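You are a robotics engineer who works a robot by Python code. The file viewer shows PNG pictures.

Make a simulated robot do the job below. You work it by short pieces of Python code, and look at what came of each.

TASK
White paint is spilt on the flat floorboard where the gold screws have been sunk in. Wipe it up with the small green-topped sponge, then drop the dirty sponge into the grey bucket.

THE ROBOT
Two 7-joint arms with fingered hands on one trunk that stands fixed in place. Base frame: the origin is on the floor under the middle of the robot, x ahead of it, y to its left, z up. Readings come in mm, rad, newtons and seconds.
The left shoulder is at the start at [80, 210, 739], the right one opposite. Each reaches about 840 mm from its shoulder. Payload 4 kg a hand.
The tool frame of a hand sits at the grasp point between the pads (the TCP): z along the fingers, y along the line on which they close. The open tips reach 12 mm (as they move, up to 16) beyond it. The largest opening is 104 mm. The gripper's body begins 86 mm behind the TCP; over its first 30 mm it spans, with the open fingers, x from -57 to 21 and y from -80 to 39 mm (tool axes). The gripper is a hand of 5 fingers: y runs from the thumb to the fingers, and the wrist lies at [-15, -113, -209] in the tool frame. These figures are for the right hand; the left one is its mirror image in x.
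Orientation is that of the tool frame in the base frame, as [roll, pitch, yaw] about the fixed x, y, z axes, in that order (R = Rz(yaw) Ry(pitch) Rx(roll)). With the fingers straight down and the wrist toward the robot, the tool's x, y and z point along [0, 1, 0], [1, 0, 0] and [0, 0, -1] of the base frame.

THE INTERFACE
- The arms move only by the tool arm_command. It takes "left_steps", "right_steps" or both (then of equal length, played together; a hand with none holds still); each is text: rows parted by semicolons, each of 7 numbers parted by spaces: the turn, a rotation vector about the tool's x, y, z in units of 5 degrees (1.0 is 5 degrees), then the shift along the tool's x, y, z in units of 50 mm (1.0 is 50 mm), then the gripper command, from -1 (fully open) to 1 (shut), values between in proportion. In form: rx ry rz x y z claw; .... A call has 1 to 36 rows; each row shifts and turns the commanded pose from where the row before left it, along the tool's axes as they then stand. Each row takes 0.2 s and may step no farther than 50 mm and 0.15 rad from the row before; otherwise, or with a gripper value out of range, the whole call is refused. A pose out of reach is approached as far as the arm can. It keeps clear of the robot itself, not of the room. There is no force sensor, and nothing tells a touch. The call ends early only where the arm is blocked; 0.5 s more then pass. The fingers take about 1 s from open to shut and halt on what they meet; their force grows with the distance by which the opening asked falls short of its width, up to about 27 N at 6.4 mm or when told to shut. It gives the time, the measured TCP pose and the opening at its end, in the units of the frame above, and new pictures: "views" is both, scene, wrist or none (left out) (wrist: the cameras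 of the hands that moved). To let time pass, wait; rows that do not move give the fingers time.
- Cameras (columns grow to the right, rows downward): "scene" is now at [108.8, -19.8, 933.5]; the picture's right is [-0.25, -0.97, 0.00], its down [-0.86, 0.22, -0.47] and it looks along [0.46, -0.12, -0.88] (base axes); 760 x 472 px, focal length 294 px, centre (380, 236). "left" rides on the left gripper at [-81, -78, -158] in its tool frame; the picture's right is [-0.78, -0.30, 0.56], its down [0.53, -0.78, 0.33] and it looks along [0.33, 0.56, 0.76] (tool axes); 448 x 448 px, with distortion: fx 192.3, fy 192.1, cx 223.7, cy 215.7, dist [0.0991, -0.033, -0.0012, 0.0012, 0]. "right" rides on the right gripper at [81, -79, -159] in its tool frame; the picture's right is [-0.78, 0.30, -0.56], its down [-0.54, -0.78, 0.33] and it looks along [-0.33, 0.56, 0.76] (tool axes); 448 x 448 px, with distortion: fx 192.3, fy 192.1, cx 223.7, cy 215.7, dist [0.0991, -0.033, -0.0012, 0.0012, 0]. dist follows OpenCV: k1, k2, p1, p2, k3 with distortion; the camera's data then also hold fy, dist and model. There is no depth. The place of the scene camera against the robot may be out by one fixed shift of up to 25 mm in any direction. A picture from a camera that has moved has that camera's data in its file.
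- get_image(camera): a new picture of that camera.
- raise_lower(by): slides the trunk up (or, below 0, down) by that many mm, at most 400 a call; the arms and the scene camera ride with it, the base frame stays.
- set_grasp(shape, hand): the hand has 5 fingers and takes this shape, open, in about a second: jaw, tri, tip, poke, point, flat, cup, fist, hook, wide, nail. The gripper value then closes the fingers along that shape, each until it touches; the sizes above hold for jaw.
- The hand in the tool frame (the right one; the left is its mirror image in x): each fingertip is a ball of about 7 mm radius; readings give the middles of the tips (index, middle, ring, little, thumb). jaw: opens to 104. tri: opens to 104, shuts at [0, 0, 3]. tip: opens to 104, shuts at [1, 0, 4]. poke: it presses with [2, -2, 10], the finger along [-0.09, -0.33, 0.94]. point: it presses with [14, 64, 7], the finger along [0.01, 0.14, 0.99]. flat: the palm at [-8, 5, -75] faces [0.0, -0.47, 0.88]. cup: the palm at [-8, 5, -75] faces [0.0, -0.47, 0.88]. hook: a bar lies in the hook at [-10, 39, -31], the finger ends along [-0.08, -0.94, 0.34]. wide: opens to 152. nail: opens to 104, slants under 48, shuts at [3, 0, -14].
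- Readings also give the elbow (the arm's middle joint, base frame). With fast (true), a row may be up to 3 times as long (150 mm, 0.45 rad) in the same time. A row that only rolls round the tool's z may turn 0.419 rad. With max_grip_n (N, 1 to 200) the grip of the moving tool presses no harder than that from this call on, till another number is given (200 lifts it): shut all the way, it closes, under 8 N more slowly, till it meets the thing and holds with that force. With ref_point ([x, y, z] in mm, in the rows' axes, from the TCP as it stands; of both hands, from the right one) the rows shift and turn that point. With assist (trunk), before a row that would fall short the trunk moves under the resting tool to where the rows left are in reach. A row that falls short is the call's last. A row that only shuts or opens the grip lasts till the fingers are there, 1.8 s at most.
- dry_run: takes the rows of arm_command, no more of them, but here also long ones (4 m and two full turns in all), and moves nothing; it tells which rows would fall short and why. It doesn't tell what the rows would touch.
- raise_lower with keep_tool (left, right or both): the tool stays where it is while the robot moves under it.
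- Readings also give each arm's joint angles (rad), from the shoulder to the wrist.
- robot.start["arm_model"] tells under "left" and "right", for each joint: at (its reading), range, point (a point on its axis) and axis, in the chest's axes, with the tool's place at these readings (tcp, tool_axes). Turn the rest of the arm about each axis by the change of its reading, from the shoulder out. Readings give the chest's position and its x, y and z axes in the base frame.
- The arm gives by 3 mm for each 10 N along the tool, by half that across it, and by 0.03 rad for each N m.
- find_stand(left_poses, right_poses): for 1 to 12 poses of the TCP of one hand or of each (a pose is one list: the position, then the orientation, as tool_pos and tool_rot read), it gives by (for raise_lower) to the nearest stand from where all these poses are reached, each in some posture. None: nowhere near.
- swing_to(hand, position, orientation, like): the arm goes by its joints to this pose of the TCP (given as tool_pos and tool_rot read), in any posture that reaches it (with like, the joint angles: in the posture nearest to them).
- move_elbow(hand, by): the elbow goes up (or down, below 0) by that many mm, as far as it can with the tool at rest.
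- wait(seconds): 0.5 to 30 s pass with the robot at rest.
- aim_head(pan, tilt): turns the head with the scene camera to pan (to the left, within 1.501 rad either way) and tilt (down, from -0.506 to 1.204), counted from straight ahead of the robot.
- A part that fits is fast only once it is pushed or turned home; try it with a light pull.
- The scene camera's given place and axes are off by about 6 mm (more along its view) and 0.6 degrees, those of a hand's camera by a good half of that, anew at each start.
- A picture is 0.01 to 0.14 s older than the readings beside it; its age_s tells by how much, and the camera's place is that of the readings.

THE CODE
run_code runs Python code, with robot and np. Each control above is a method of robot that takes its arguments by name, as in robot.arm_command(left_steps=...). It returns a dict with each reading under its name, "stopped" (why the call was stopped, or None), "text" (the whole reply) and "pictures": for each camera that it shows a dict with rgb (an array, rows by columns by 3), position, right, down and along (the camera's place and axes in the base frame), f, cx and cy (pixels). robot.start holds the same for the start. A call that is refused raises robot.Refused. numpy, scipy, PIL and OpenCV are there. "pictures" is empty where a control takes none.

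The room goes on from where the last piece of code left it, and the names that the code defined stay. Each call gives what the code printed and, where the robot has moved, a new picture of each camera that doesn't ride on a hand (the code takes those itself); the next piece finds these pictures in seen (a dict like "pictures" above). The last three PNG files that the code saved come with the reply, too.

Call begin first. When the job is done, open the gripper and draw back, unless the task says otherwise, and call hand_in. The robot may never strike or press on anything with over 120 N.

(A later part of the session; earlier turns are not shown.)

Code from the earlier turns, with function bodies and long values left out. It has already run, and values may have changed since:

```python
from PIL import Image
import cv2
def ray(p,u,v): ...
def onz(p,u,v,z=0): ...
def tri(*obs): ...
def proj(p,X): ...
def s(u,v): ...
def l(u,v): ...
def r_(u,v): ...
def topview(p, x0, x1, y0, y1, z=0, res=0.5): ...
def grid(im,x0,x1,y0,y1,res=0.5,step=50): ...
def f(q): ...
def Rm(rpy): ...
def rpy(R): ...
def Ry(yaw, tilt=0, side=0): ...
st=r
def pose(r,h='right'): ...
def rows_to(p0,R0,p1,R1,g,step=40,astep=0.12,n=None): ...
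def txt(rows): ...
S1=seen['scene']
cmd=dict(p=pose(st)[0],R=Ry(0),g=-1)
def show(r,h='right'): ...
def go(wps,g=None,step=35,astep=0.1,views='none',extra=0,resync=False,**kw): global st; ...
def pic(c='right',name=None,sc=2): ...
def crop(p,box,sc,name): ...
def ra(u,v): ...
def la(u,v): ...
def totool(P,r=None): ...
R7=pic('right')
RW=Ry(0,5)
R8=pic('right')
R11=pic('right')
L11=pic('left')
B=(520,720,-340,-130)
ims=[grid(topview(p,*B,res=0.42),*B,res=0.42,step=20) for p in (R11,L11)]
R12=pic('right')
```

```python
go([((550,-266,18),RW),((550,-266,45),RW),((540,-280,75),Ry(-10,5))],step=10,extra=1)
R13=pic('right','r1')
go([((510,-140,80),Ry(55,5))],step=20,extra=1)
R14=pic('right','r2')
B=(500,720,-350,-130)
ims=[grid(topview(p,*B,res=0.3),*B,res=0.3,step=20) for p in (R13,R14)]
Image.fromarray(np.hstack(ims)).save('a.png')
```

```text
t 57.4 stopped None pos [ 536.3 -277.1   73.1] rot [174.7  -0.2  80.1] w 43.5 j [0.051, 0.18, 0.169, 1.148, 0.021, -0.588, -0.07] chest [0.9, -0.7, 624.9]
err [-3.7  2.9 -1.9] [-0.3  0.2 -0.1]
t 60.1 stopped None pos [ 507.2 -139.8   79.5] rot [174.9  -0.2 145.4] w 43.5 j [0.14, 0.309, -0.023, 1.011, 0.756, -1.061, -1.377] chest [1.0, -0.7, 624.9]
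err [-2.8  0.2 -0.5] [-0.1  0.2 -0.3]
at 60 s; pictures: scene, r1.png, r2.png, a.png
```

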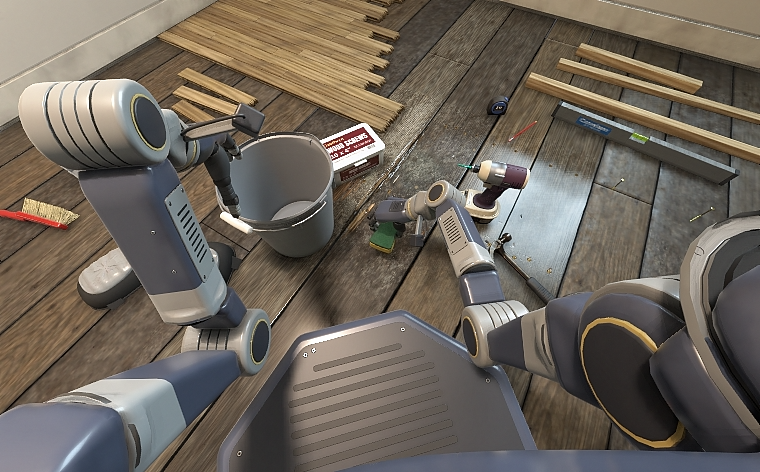

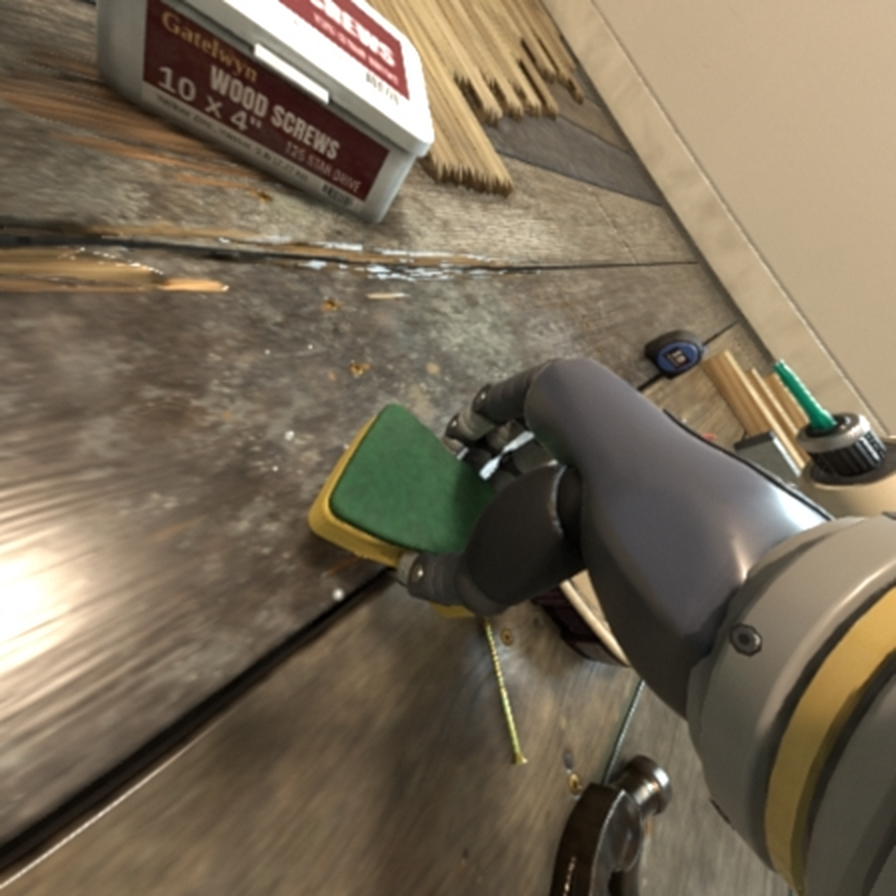

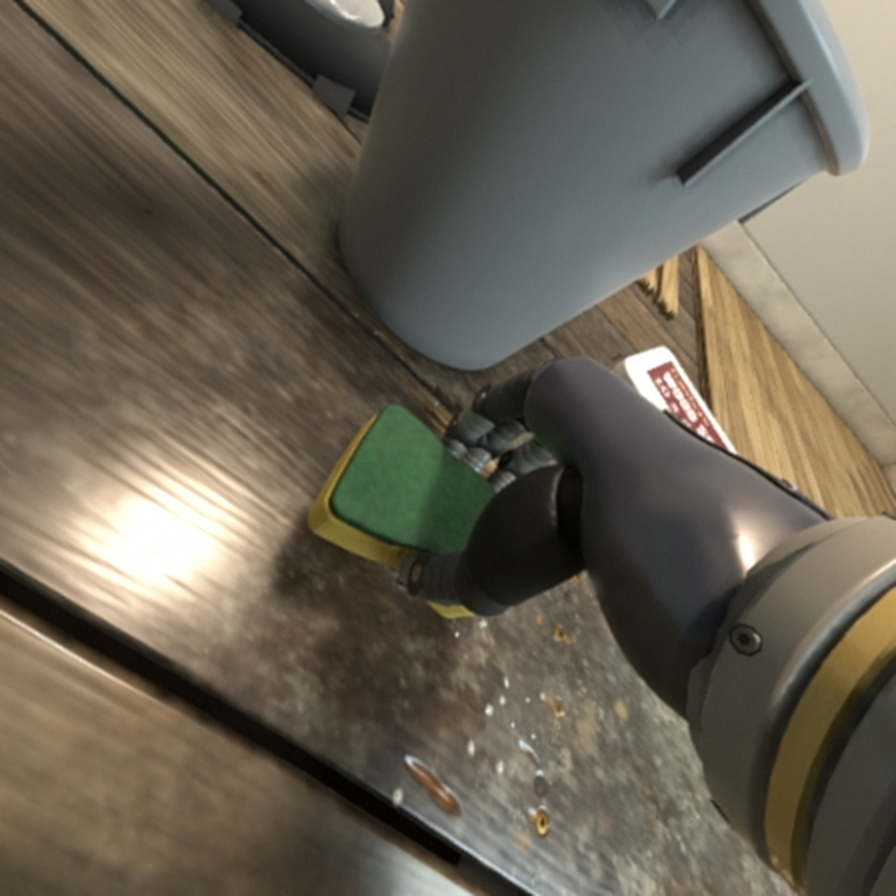

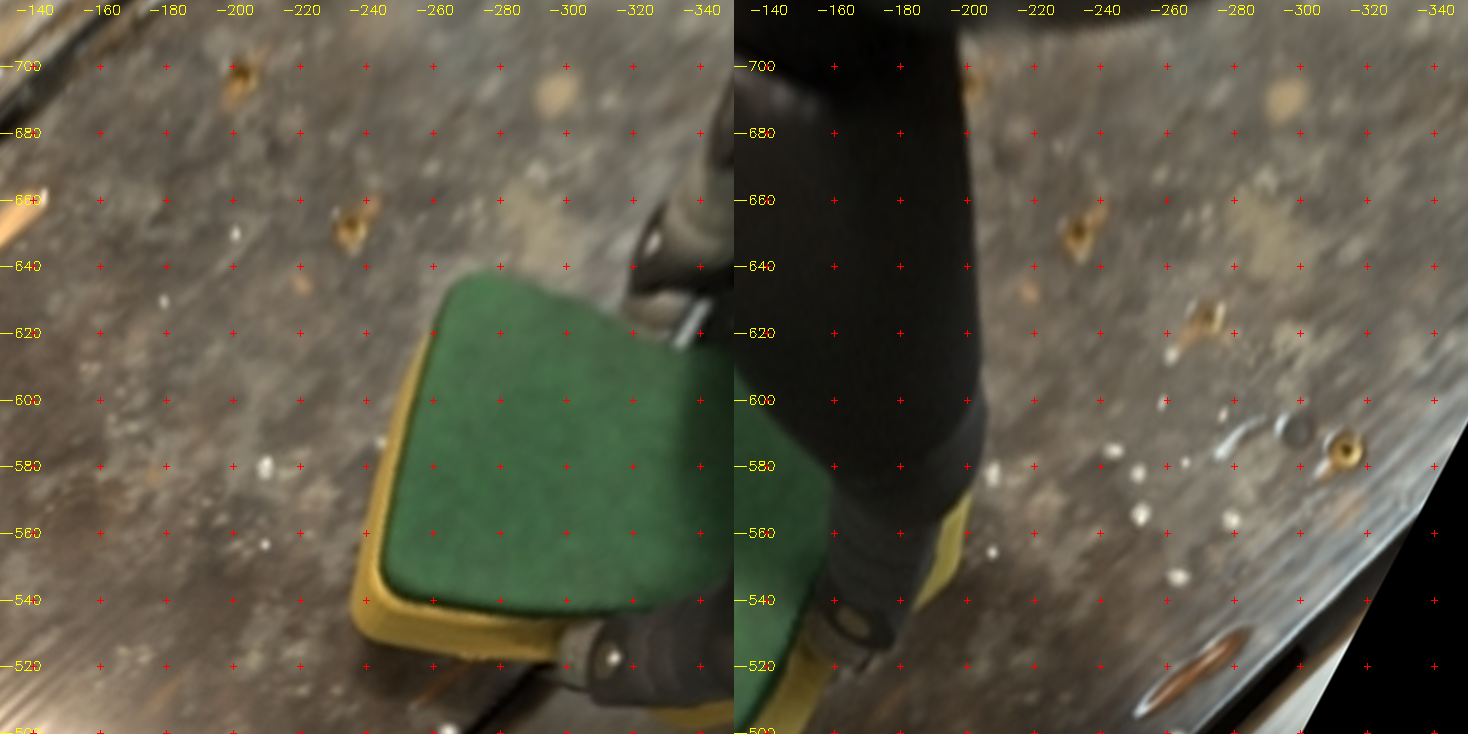

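```python
B=(470,690,-330,-150)
ims=[grid(topview(p,*B,res=0.36),*B,res=0.36,step=20) for p in (R7,R11,R14)]
Image.fromarray(np.hstack(ims)).save('a.png')
r=robot.wait(seconds=5)
R15=robot.get_image(camera='right')['pictures']['right']
ims=[grid(topview(p,*B,res=0.36),*B,res=0.36,step=20) for p in (R8,R12,R15)]
Image.fromarray(np.hstack(ims)).save('b.png')
```

```text
at 65 s; pictures: scene, a.png, b.png
```

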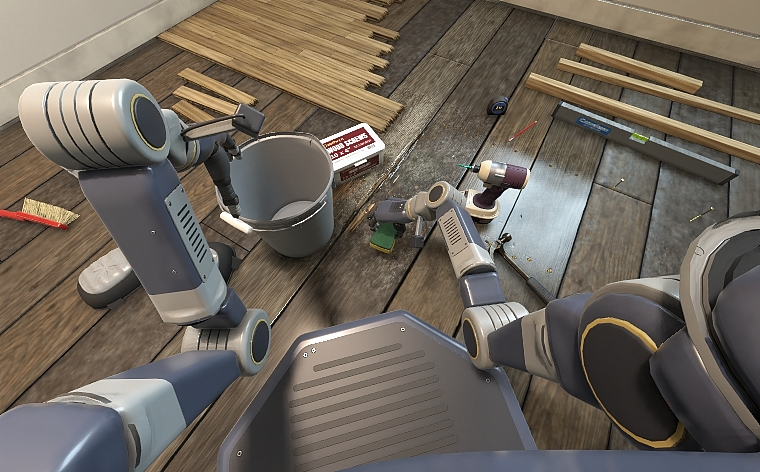

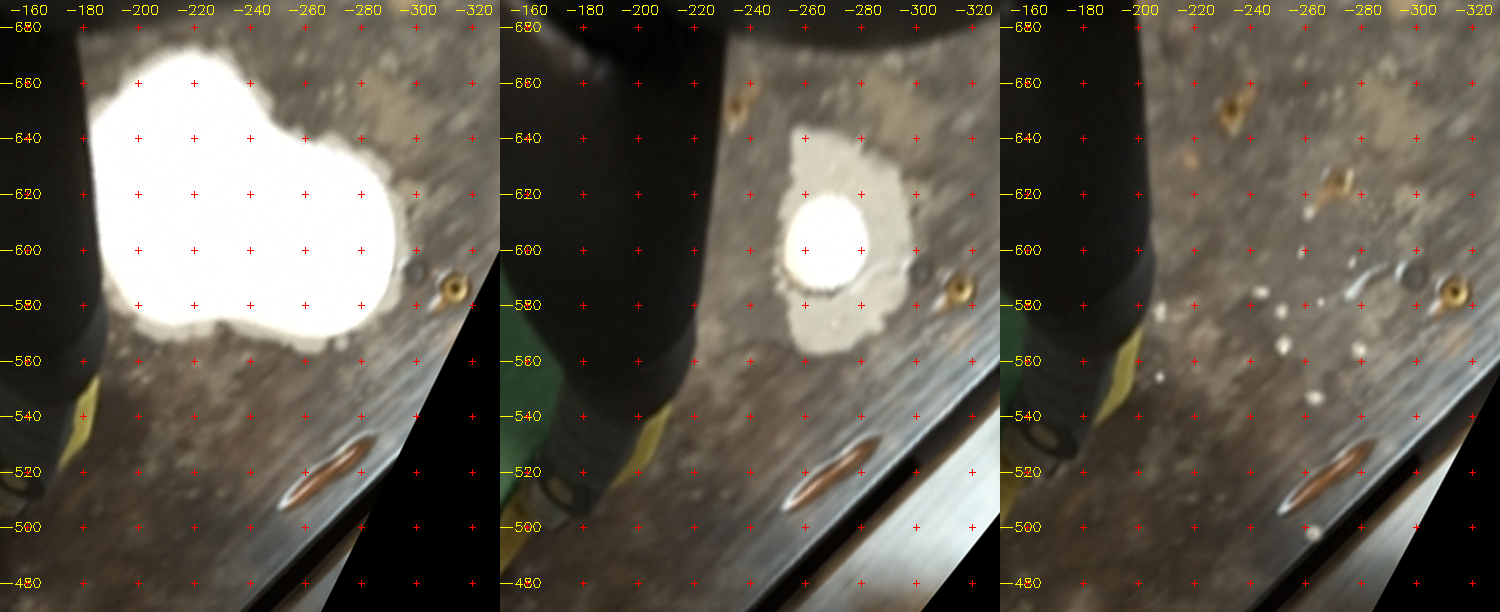

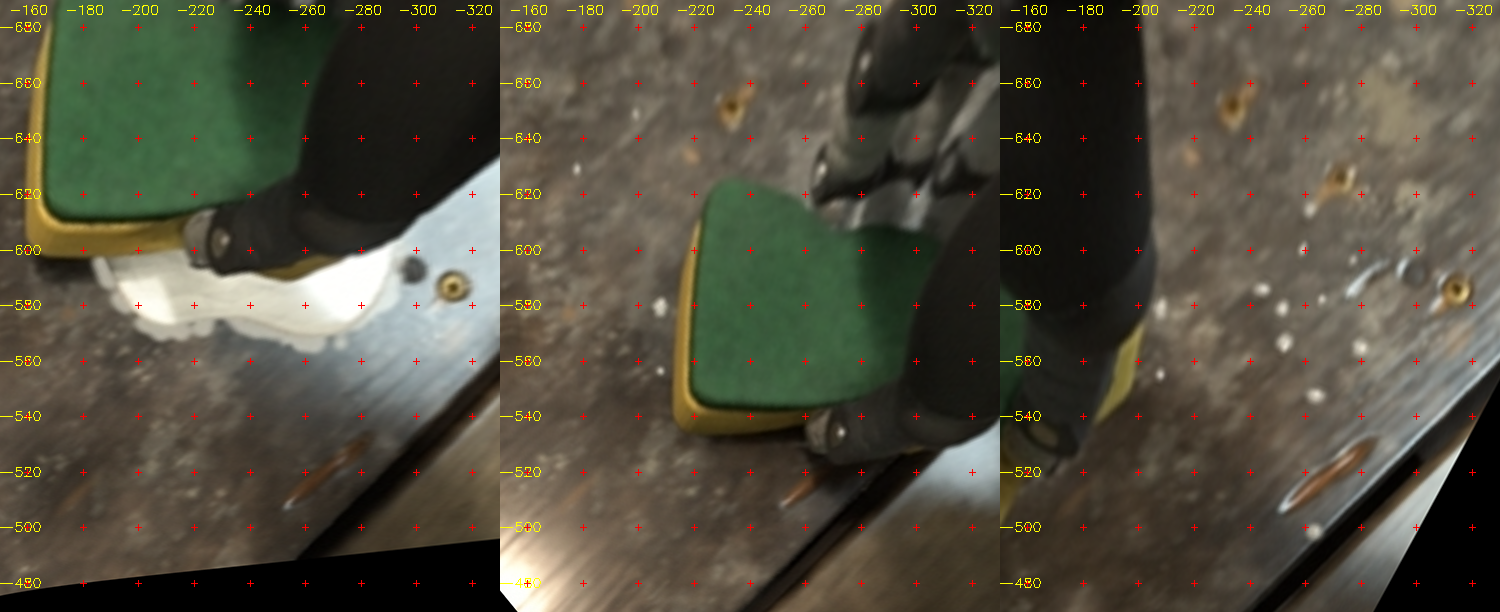

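```python
go([((570,-200,55),RW),((648,-205,40),RW)],step=18)
go([((648,-205,20),RW),((640,-205,19),RW),((525,-205,19),RW),((525,-205,36),RW)],step=5)
go([((630,-260,40),RW)],step=20)
go([((630,-260,19.5),RW),((495,-260,19.5),RW),((495,-260,30),RW)],step=5)
go([((495,-260,50),RW),((540,-280,75),Ry(-10,5))],step=12,extra=1)
R16=pic('right','r1')
go([((480,-140,80),Ry(55,5))],step=20,extra=1)
R17=pic('right','r2')
B=(450,700,-340,-130)
ims=[grid(topview(p,*B,res=0.3),*B,res=0.3,step=20) for p in (R16,R17)]
Image.fromarray(np.hstack(ims)).save('a.png')
```

```text
t 68.6 stopped None pos [ 646.  -203.2   39.6] rot [174.8  -0.4  90.4] w 43.5 j [-0.009, 0.653, 0.127, 0.384, 0.047, -0.298, -0.164] chest [1.2, -0.6, 624.9]
err [-2.   1.8 -0.4] [-0.2  0.4 -0.4]
t 75.6 stopped None pos [ 523.6 -204.1   34. ] rot [174.8  -0.3  90.4] w 43.5 j [-0.066, 0.154, 0.127, 1.035, 0.08, -0.452, -0.129] chest [0.8, -0.6, 624.9]
err [-1.4  0.9 -2. ] [-0.2  0.3 -0.3]
t 77.4 stopped None pos [ 627.2 -256.7   37.2] rot [174.9  -0.5  90.4] w 43.5 j [0.124, 0.583, 0.096, 0.482, 0.309, -0.356, -0.478] chest [1.2, -0.7, 624.9]
err [-2.8  3.3 -2.8] [-0.1  0.5 -0.3]
t 84.8 stopped None pos [ 490.9 -257.9   26.2] rot [174.8  -0.3  90.3] w 43.8 j [0.145, 0.079, 0.098, 1.087, 0.37, -0.473, -0.518] chest [0.8, -0.7, 624.9]
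err [-4.1  2.1 -3.8] [-0.2  0.4 -0.3]
t 86.6 stopped None pos [ 537.1 -280.    72.5] rot [174.6  -0.2  80.2] w 43.8 j [0.089, 0.182, 0.126, 1.136, 0.028, -0.578, -0.068] chest [0.9, -0.7, 624.9]
err [-2.9  0.  -2.5] [-0.4  0.2 -0.1]
t 89.7 stopped None pos [ 475.5 -139.3   75.8] rot [174.6   0.2 145.1] w 43.8 j [0.168, 0.195, -0.04, 1.131, 0.757, -1.068, -1.382] chest [0.9, -0.7, 624.9]
err [-4.5  0.7 -4.2] [-0.4 -0.2 -0.1]
at 90 s; pictures: scene, r1.png, r2.png, a.png
```

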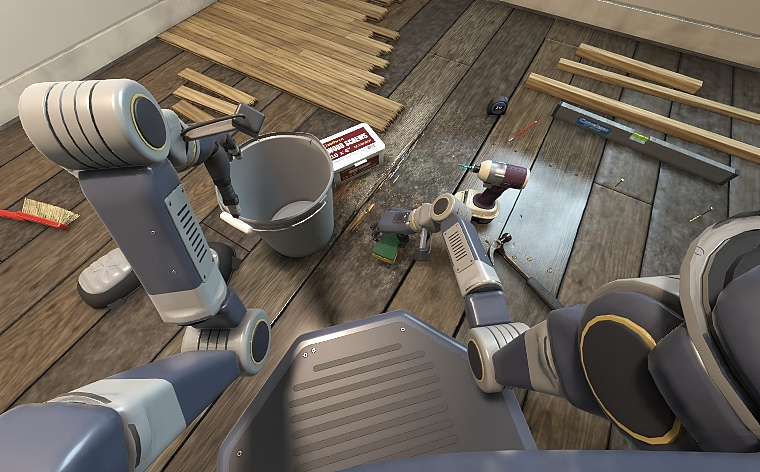

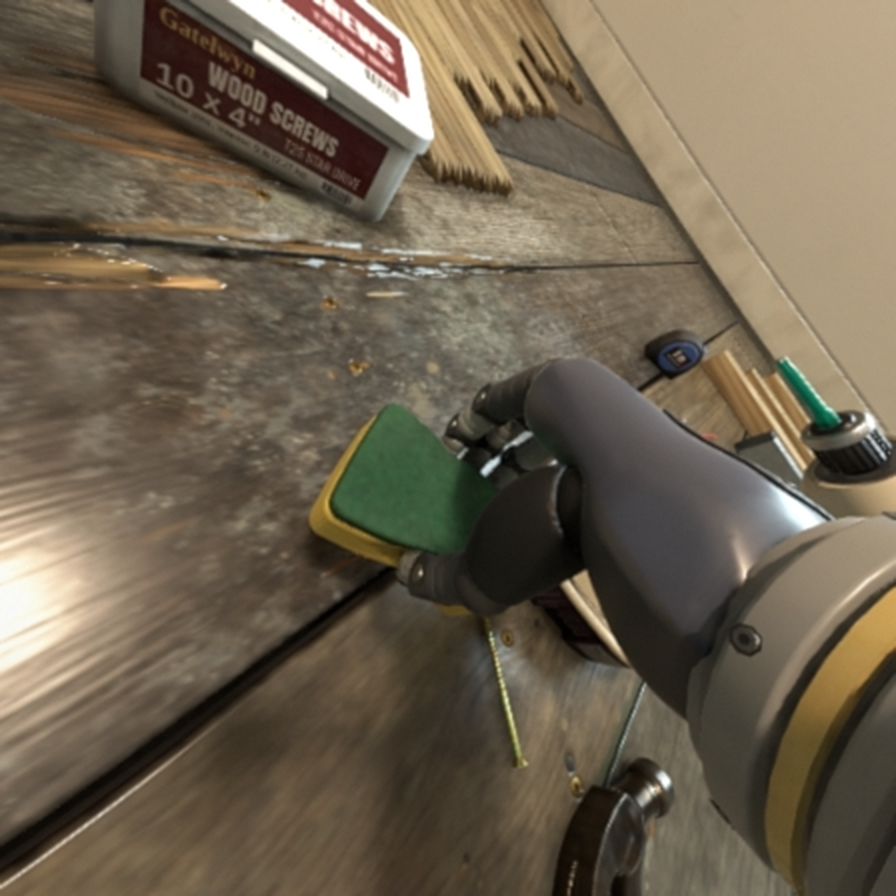

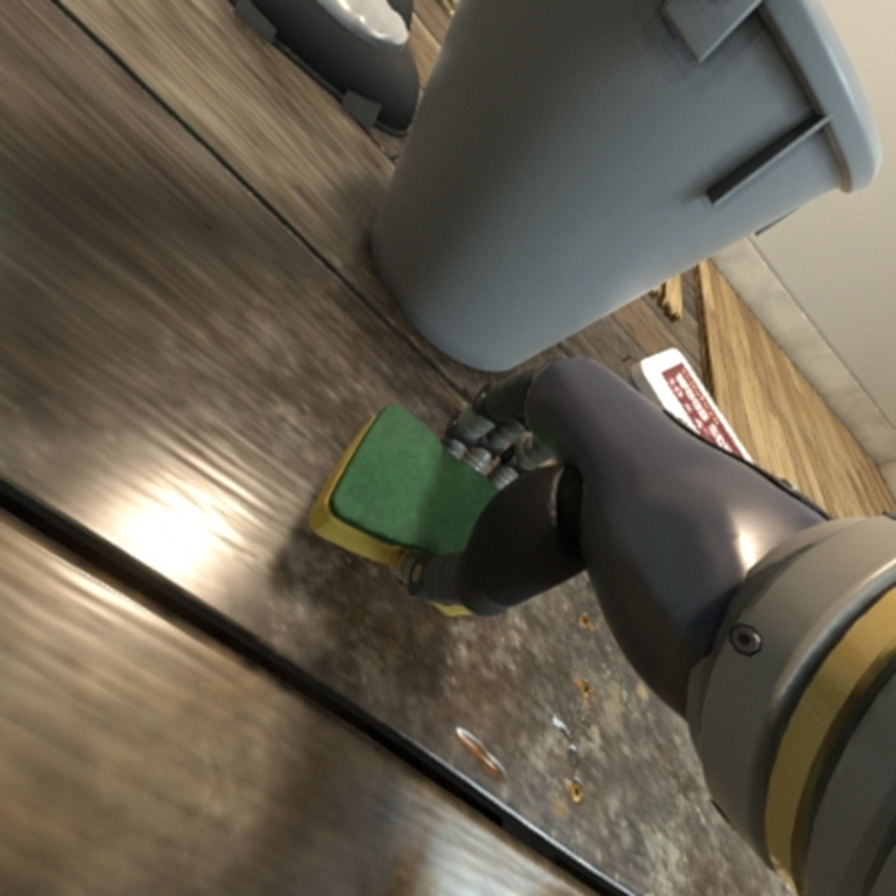

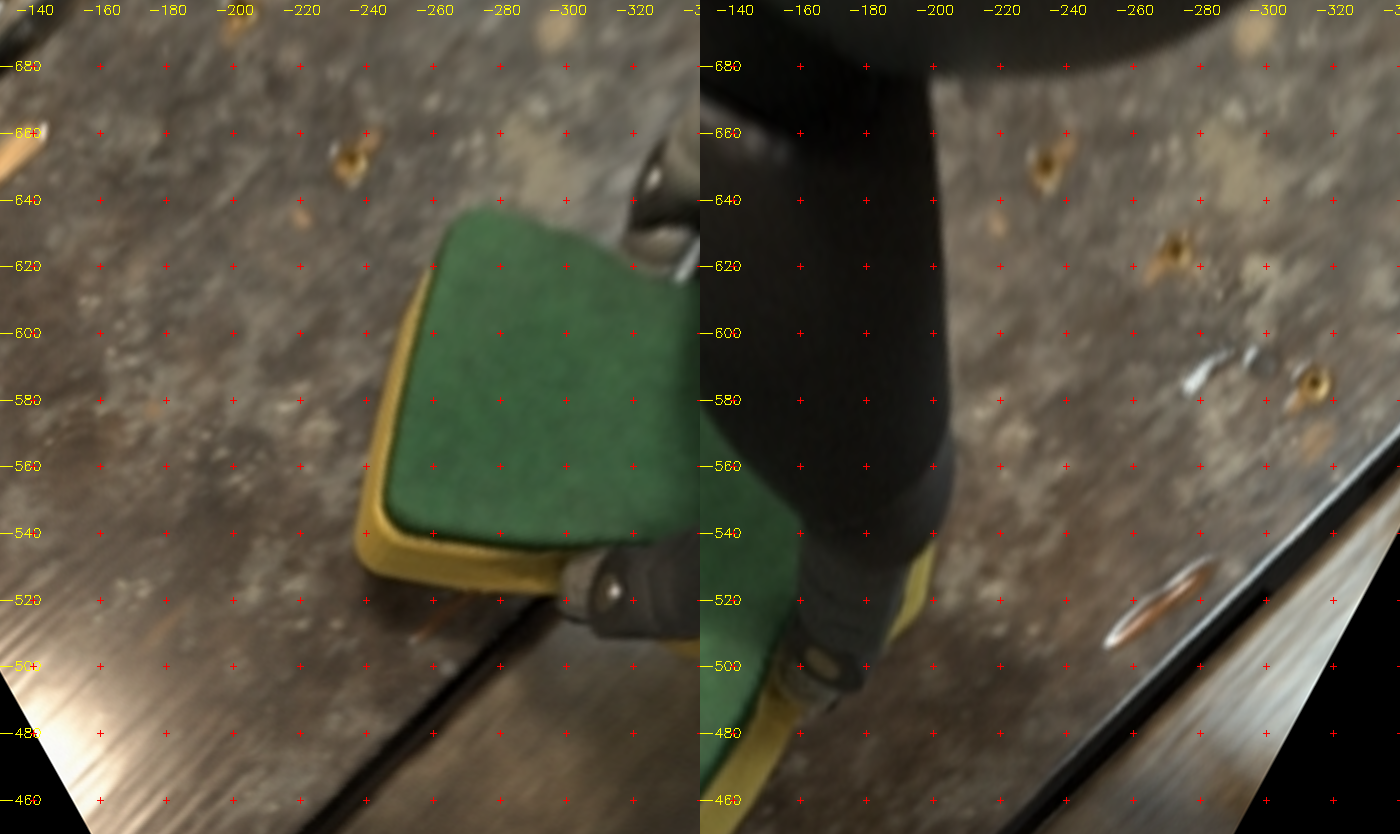

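```python
go([((560,-170,70),Ry(70,5))],step=20,extra=1,resync=True)
R18=pic('right','r1')
go([((470,-230,70),Ry(-5,5)),((470,-300,90),Ry(-45,5))],step=20,extra=1)
R19=pic('right','r2');L19=robot.get_image(camera='left')['pictures']['left']
B=(520,700,-340,-160)
ims=[grid(topview(p,*B,res=0.3),*B,res=0.3,step=20) for p in (R18,R19)]
Image.fromarray(np.hstack(ims)).save('a.png')
```

```text
t 91.3 stopped None pos [ 562.7 -169.3   70.2] rot [174.9  -0.1 160.1] w 43.8 j [0.201, 0.726, -0.038, 0.375, 0.852, -1.122, -1.792] chest [1.2, -0.7, 625.0]
err [2.7 0.7 0.2] [-0.1  0.1 -0.1]
t 95.9 stopped None pos [ 471.5 -299.8   91.7] rot [175.2   0.1  44.9] w 43.8 j [0.089, 0.031, -0.066, 1.358, -0.62, -0.916, 1.028] chest [0.8, -0.7, 624.9]
err [1.5 0.2 1.7] [ 0.2 -0.1  0.1]
at 96 s; pictures: scene, r1.png, r2.png, a.png
```

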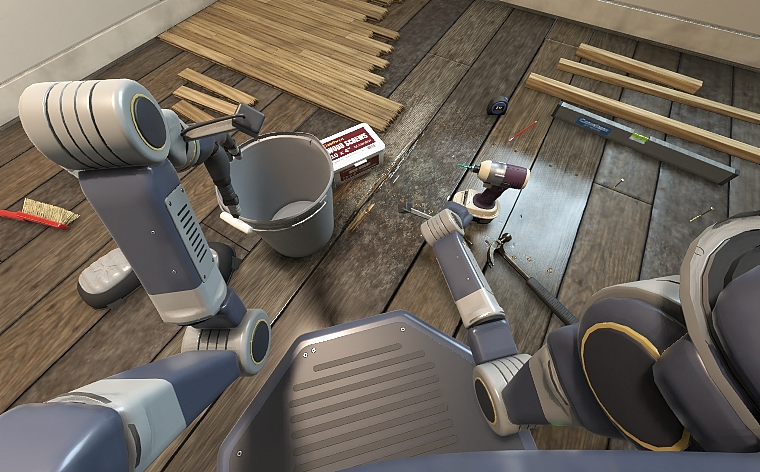

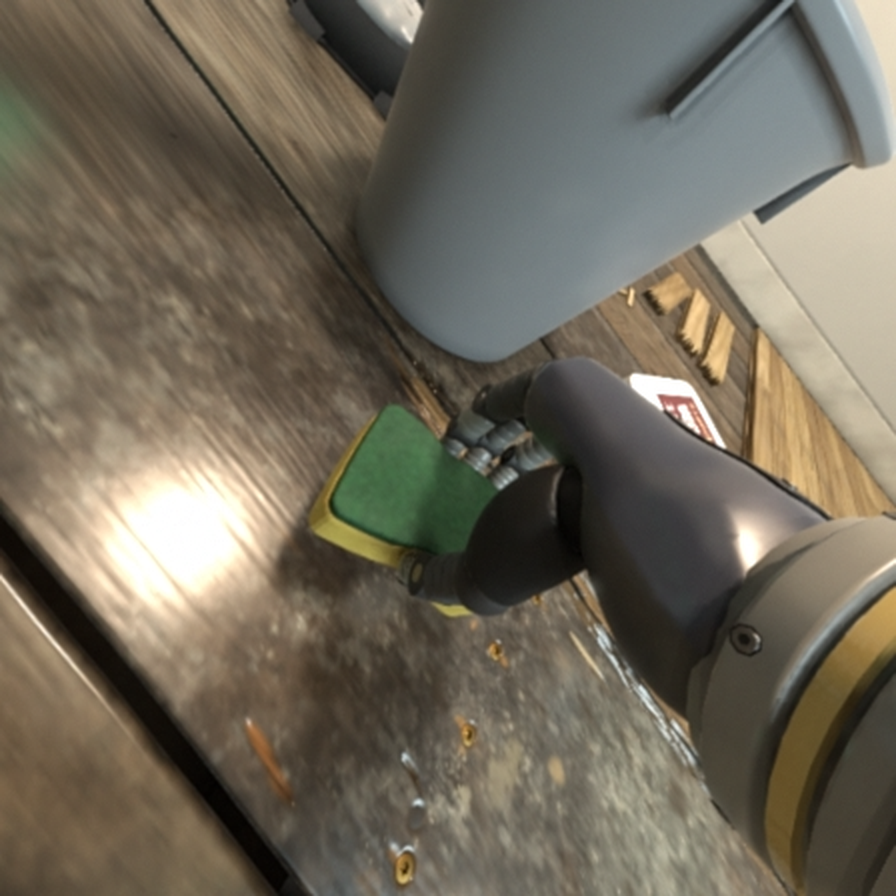

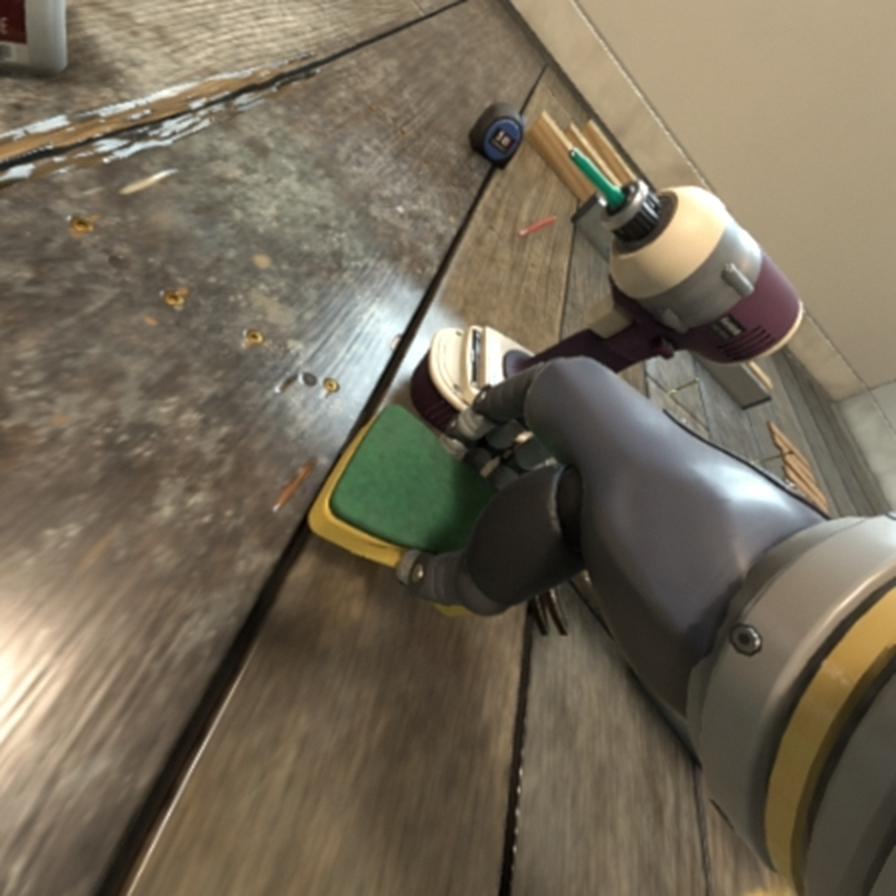

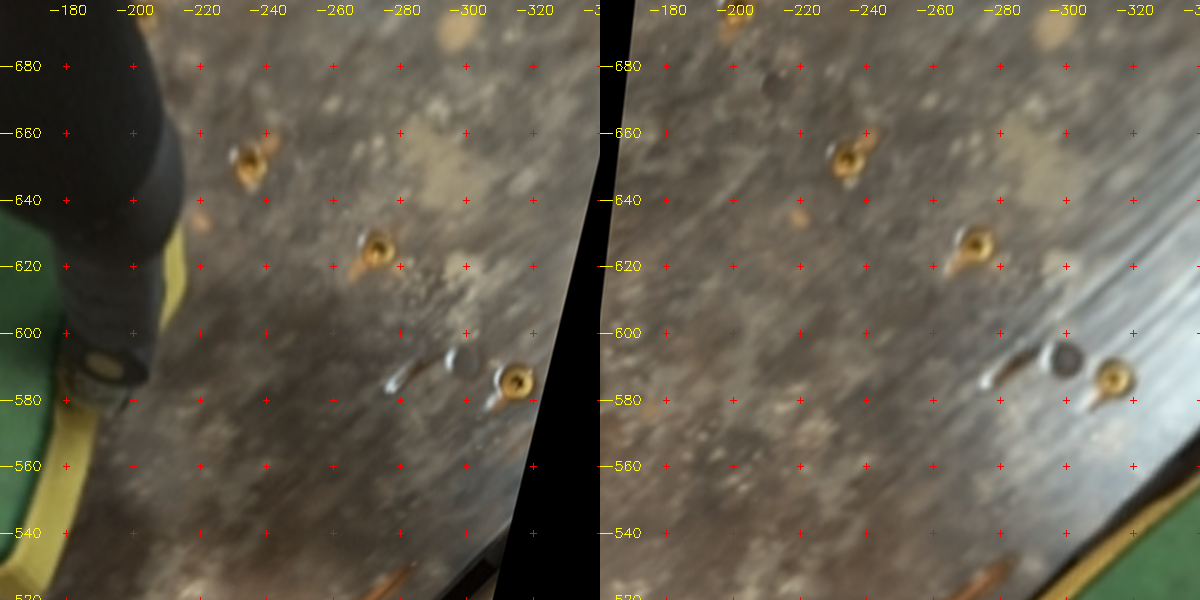

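```python
pl,Rl=pose(st,'left')
rows=rows_to(pl,Rl,(450,370,440),Rl,-1,step=30)
d=robot.dry_run(left_steps=txt(rows));print(d['text'])
if 'every row' in d['text']:
    r=robot.arm_command(left_steps=txt(rows));show(r,'left');st=r
    RB=Ry(32,5)
    go([((490,-210,150),Ry(0,5)),((500,-160,340),RB)],step=25,resync=True)
    p0,Rr=pose(st)
    print(robot.dry_run(right_steps=txt(rows_to(p0,Rr,(630,108,340),RB,-0.1)+rows_to(np.array([630,108,340.]),RB,(630,108,190),RB,-0.1)))['text'])
R20=pic('right')
```

```text
every row is in reach
left fingertips at the last pose, as now bent (base frame): [[508.0, 364.0, 437.0], [509.0, 381.0, 436.0], [510.0, 398.0, 440.0], [507.0, 413.0, 459.0], [391.0, 370.0, 438.0]]
t 97.9 stopped None pos [449.8 371.2 440.4] rot [-179.9    0.1   90. ] w 103.8 j [-0.155, 1.021, 0.998, 1.918, -0.412, -2.016, -1.052] chest [1.0, 0.3, 623.9]
t 101.6 stopped None pos [ 499.  -158.7  337.3] rot [174.9   0.3 122.3] w 43.7 j [0.133, 0.372, -0.038, 1.859, 0.431, -1.599, -0.503] chest [1.2, 0.4, 623.9]
err [-1.   1.3 -2.7] [-0.1 -0.3 -0.3]
every row is in reach
right fingertips at the last pose, as now bent (base frame): [[653.0, 127.0, 189.0], [662.0, 113.0, 190.0], [670.0, 98.0, 193.0], [673.0, 82.0, 205.0], [603.0, 89.0, 185.0]]
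at 102 s; pictures: scene, right.png
```

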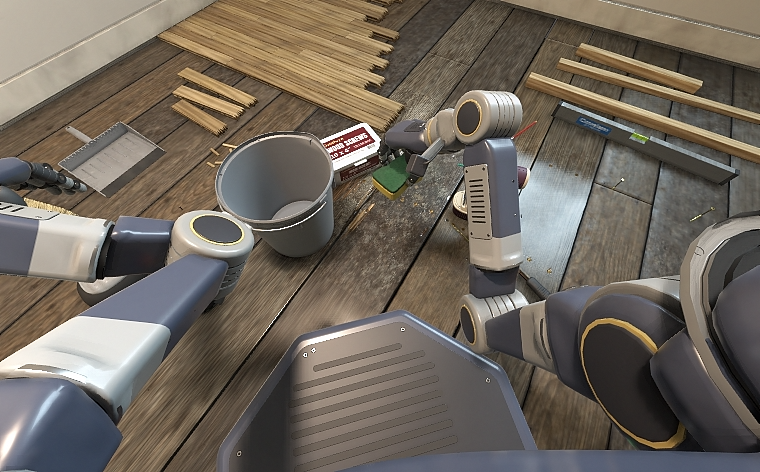

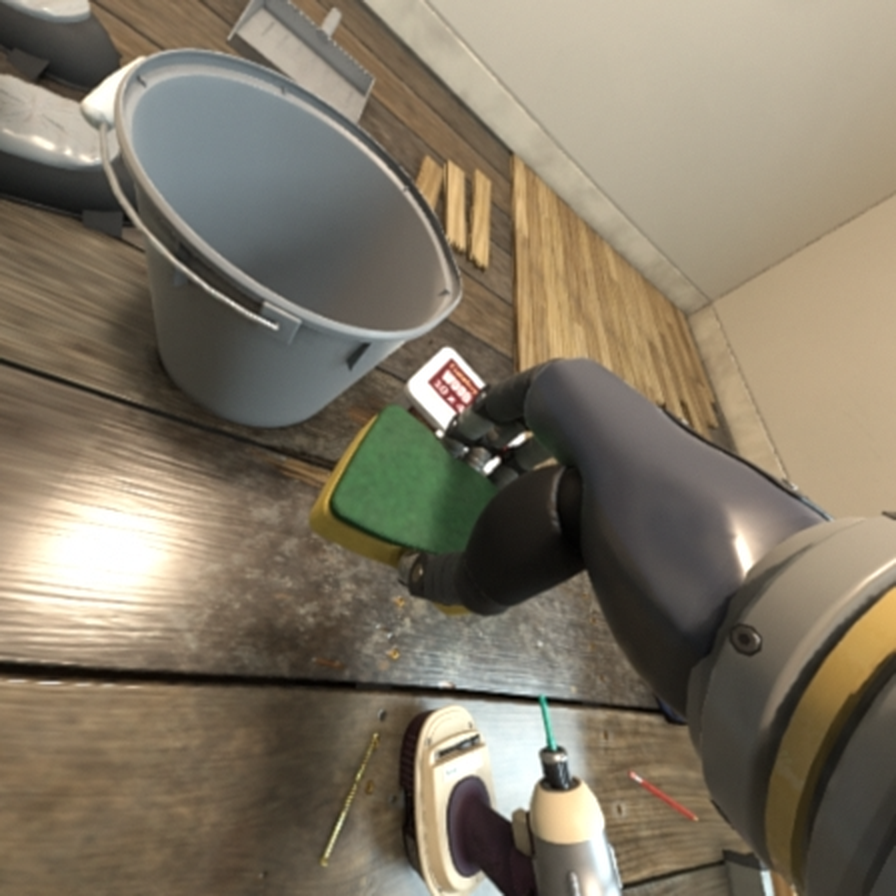

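```python
print(st['left_elbow'],st['right_elbow'])
go([((630,106,335),RB)],step=25,extra=1)
print(st['left_elbow'],st['right_elbow'])
R21=pic('right')
t=np.linspace(0,2*np.pi,60)
uv=proj(R21,np.stack([632+142*np.cos(t),111+142*np.sin(t),253+0*t],1))
im=np.array(Image.open('right.png'))
for u,v in uv:
    if abs(u)<2000 and abs(v)<2000: cv2.circle(im,(int(2*u+1),int(2*v+1)),2,(255,0,0),-1)
Image.fromarray(im).save('right.png')
```

```text
[323.9, 154.9, 459.1] [168.3, -221.0, 339.9]
t 105.0 stopped None pos [629.4 105.7 332.4] rot [174.9   0.3 122.2] w 43.7 j [-0.38, 0.909, -0.218, 0.979, 0.168, -1.136, 0.007] chest [1.5, 0.8, 623.9]
err [-0.6 -0.3 -2.6] [-0.1 -0.3 -0.2]
[323.9, 154.9, 459.1] [290.2, -131.6, 425.2]
at 105 s; pictures: scene, right.png
```

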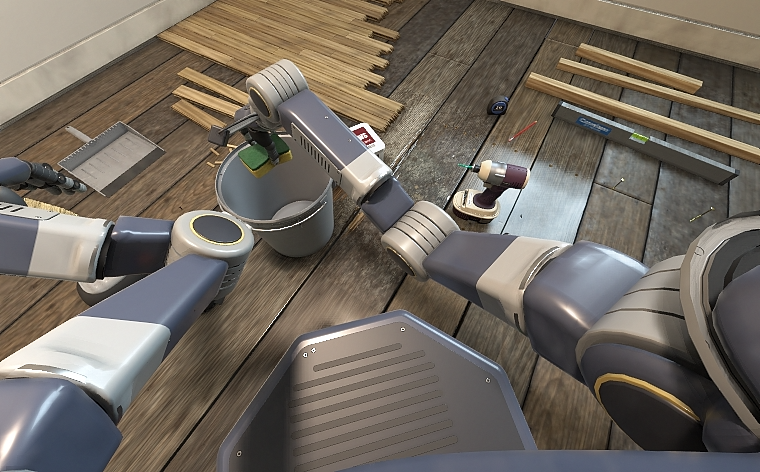

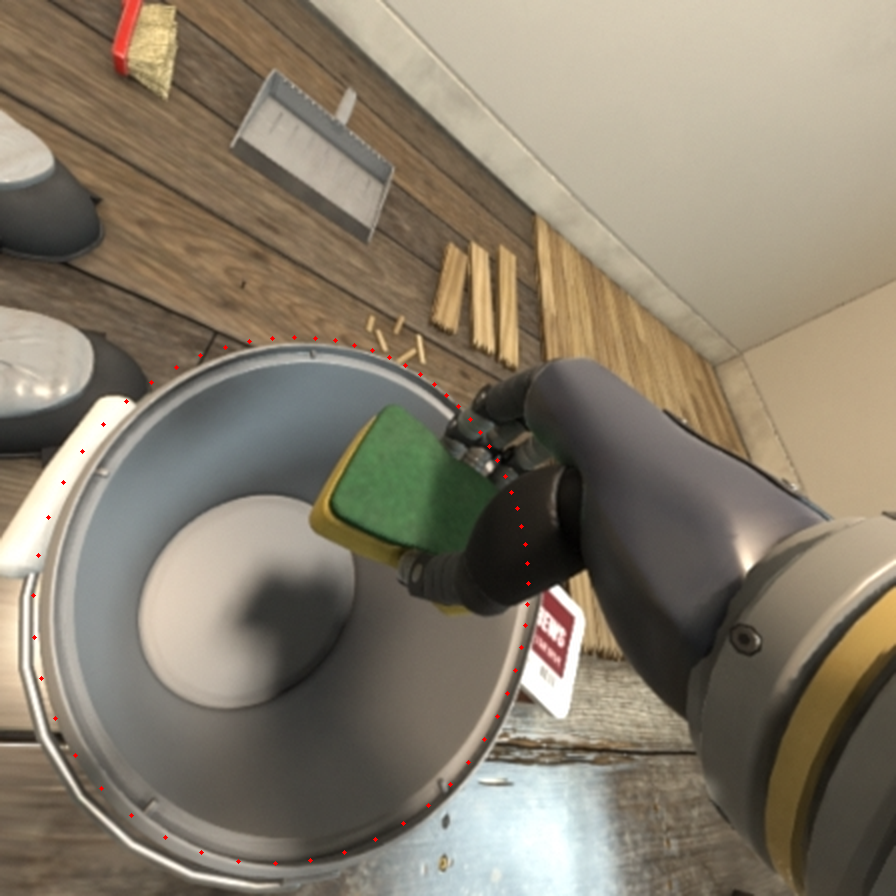

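```python
go([((632,108,205),RB)],step=18,extra=1);print(st['right_elbow'])
pic('right','r1')
go([(cmd['p'],None)],g=-1,extra=4)
go([((630,106,345),RB)],step=20,extra=1)
R22=pic('right','r2')
```

```text
t 107.1 stopped None pos [630.  107.1 204.2] rot [175.    0.3 122.2] w 43.7 j [-0.403, 0.817, -0.222, 0.696, 0.171, -0.764, -0.023] chest [1.4, 0.8, 623.9]
err [-2.  -0.9 -0.8] [ 0.  -0.3 -0.2]
[271.2, -130.1, 401.5]
t 113.1 stopped None pos [630.1 107.1 204.6] rot [174.9   0.3 122.2] w 99.2 j [-0.403, 0.817, -0.222, 0.698, 0.169, -0.764, -0.023] chest [1.4, 0.8, 623.9]
err [-1.9 -0.9 -0.4] [-0.1 -0.3 -0.2]
t 115.1 stopped None pos [627.9 105.  345.4] rot [174.9   0.3 122.2] w 99.2 j [-0.382, 0.918, -0.211, 1.007, 0.166, -1.173, 0.007] chest [1.4, 0.8, 623.9]
err [-2.1 -1.   0.4] [-0.1 -0.3 -0.2]
at 115 s; pictures: scene, r1.png, r2.png
```

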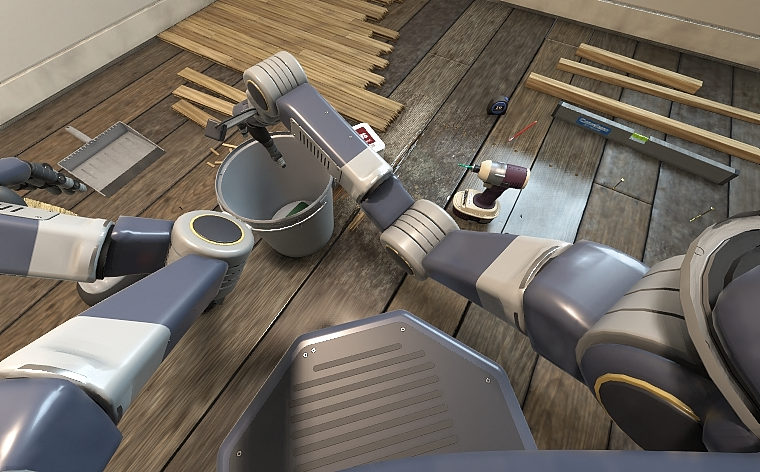

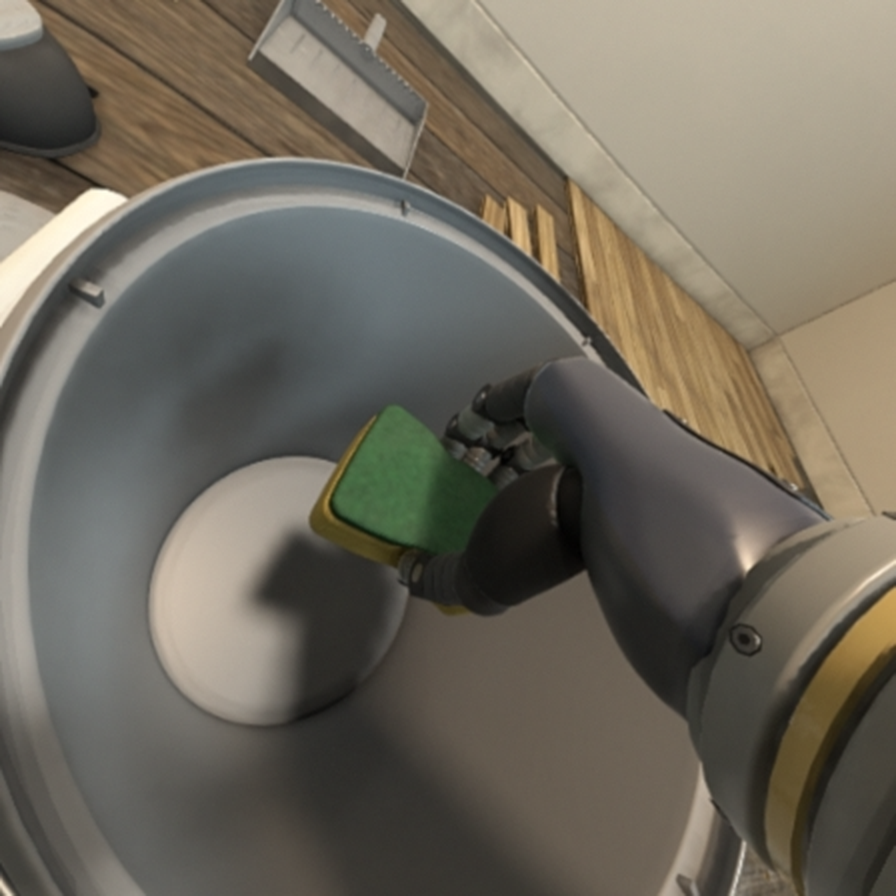

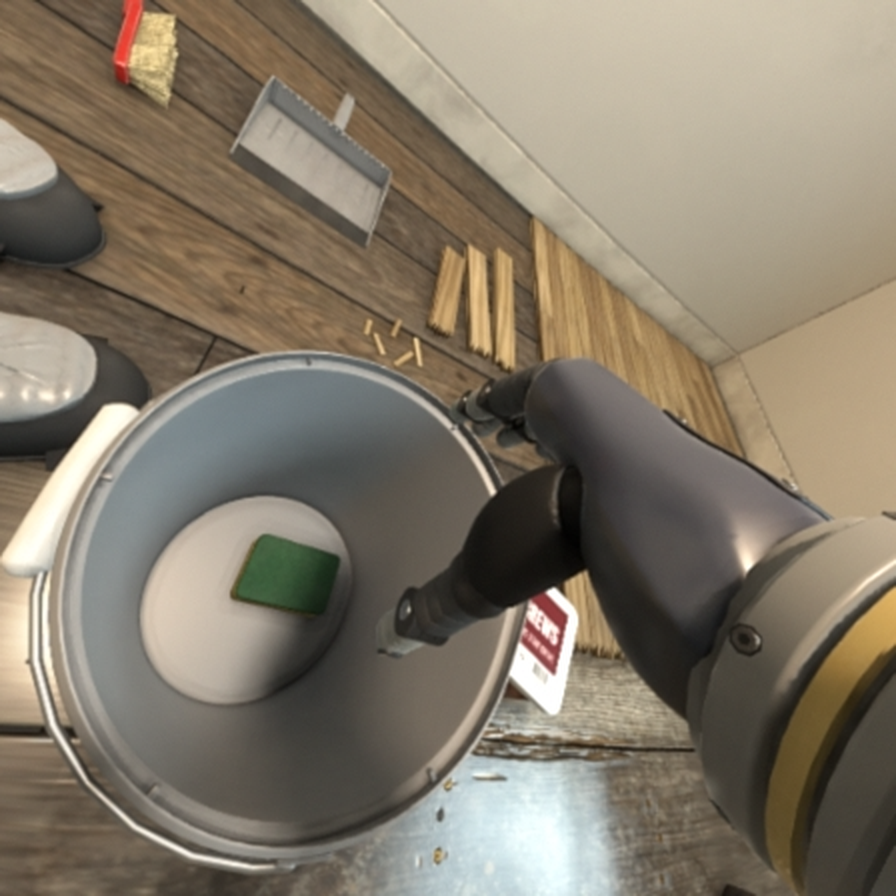

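```python
go([((520,-130,360),Ry(20,0)),((468,-266,420),Ry(0,0))],step=30,extra=1)
R23=pic('right','r1')
S2=robot.get_image(camera='scene')['pictures']['scene']
a=Image.fromarray(S1['rgb']).crop((200,100,560,300)).resize((1080,600),Image.LANCZOS)
b=Image.fromarray(S2['rgb']).crop((200,100,560,300)).resize((1080,600),Image.LANCZOS)
Image.fromarray(np.vstack([np.array(a),np.array(b)])).save('a.png')
```

```text
t 118.7 stopped None pos [ 467.8 -264.4  420.4] rot [179.8   0.1  90.2] w 99.3 j [0.211, 0.572, 0.054, 2.037, 0.147, -1.972, -0.169] chest [1.2, 0.3, 623.9]
err [-0.2  1.6  0.4] [-0.2 -0.1 -0.2]
at 119 s; pictures: scene, r1.png, a.png
```

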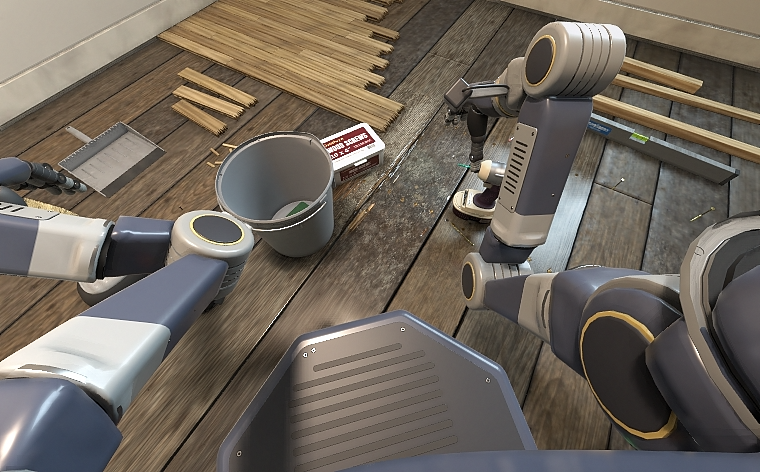

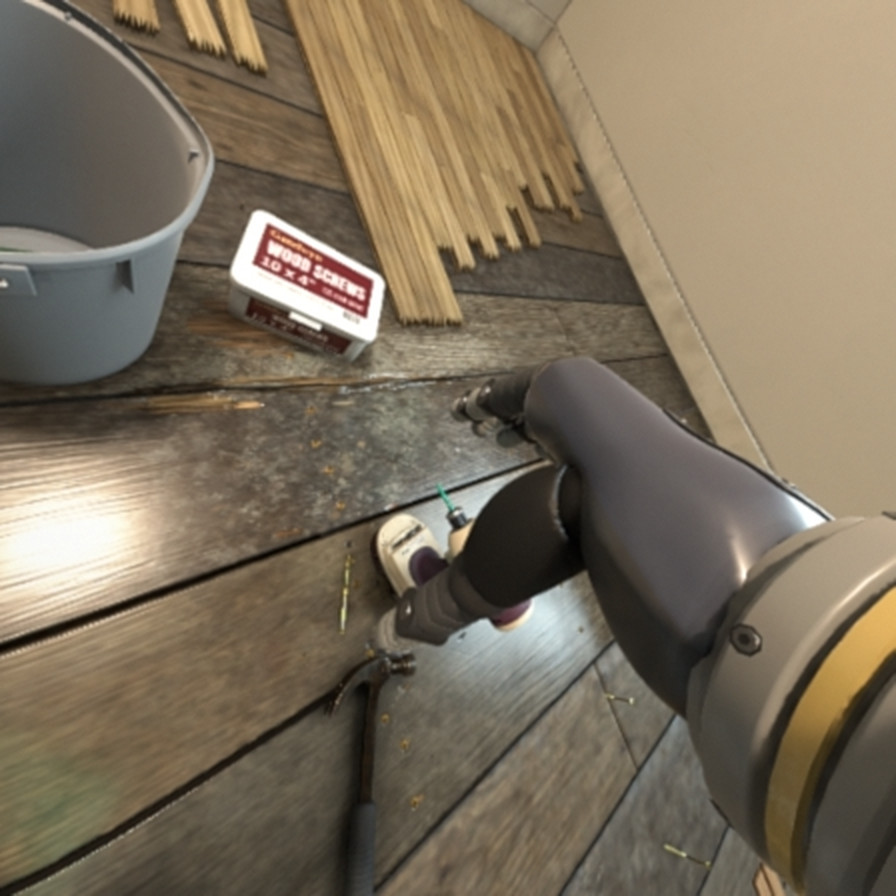

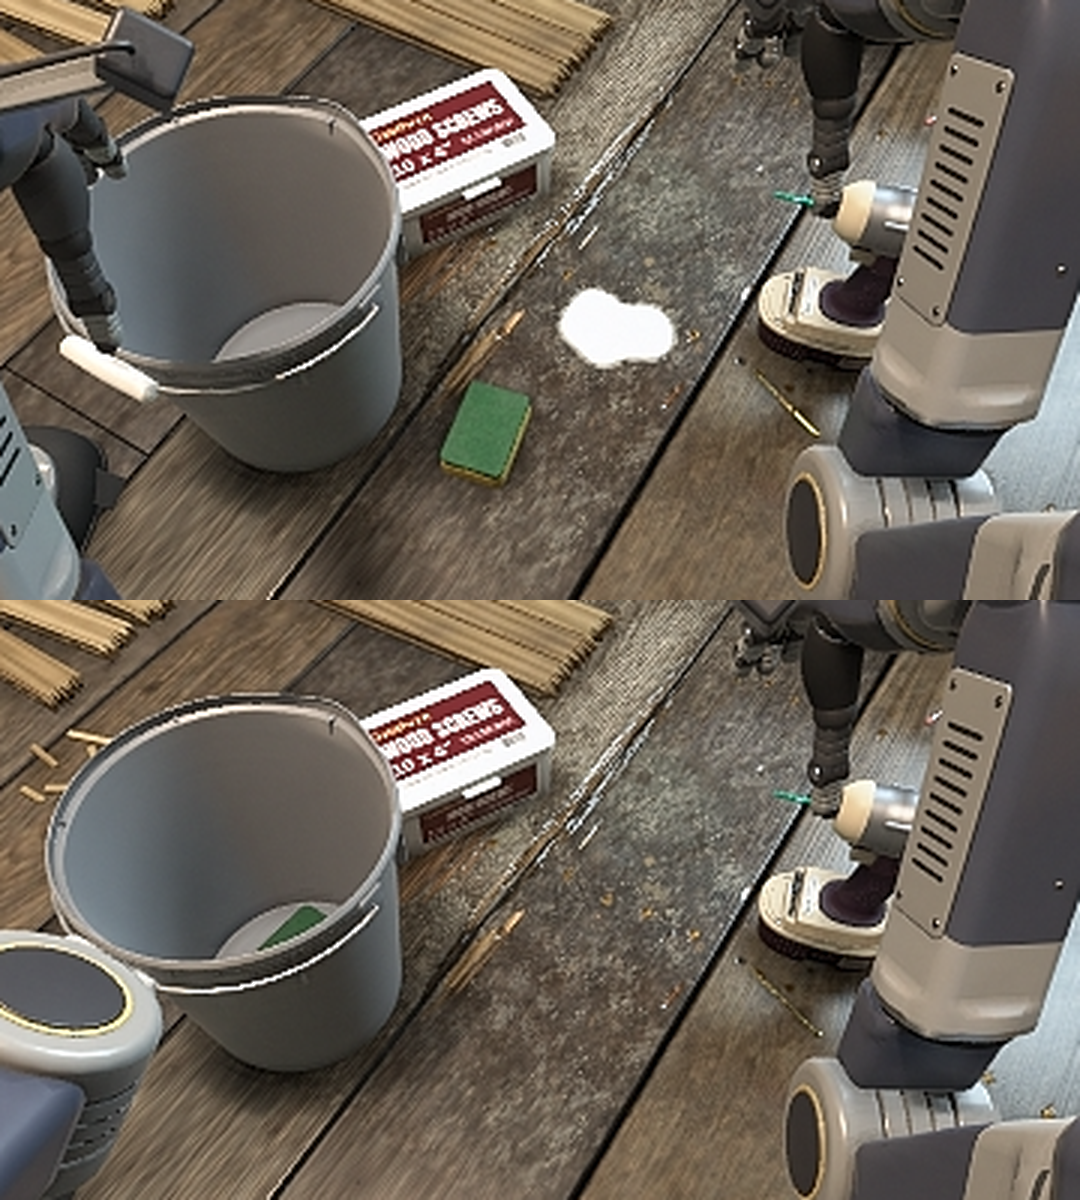

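Request:
hand_in()

```text
Handed in.
```

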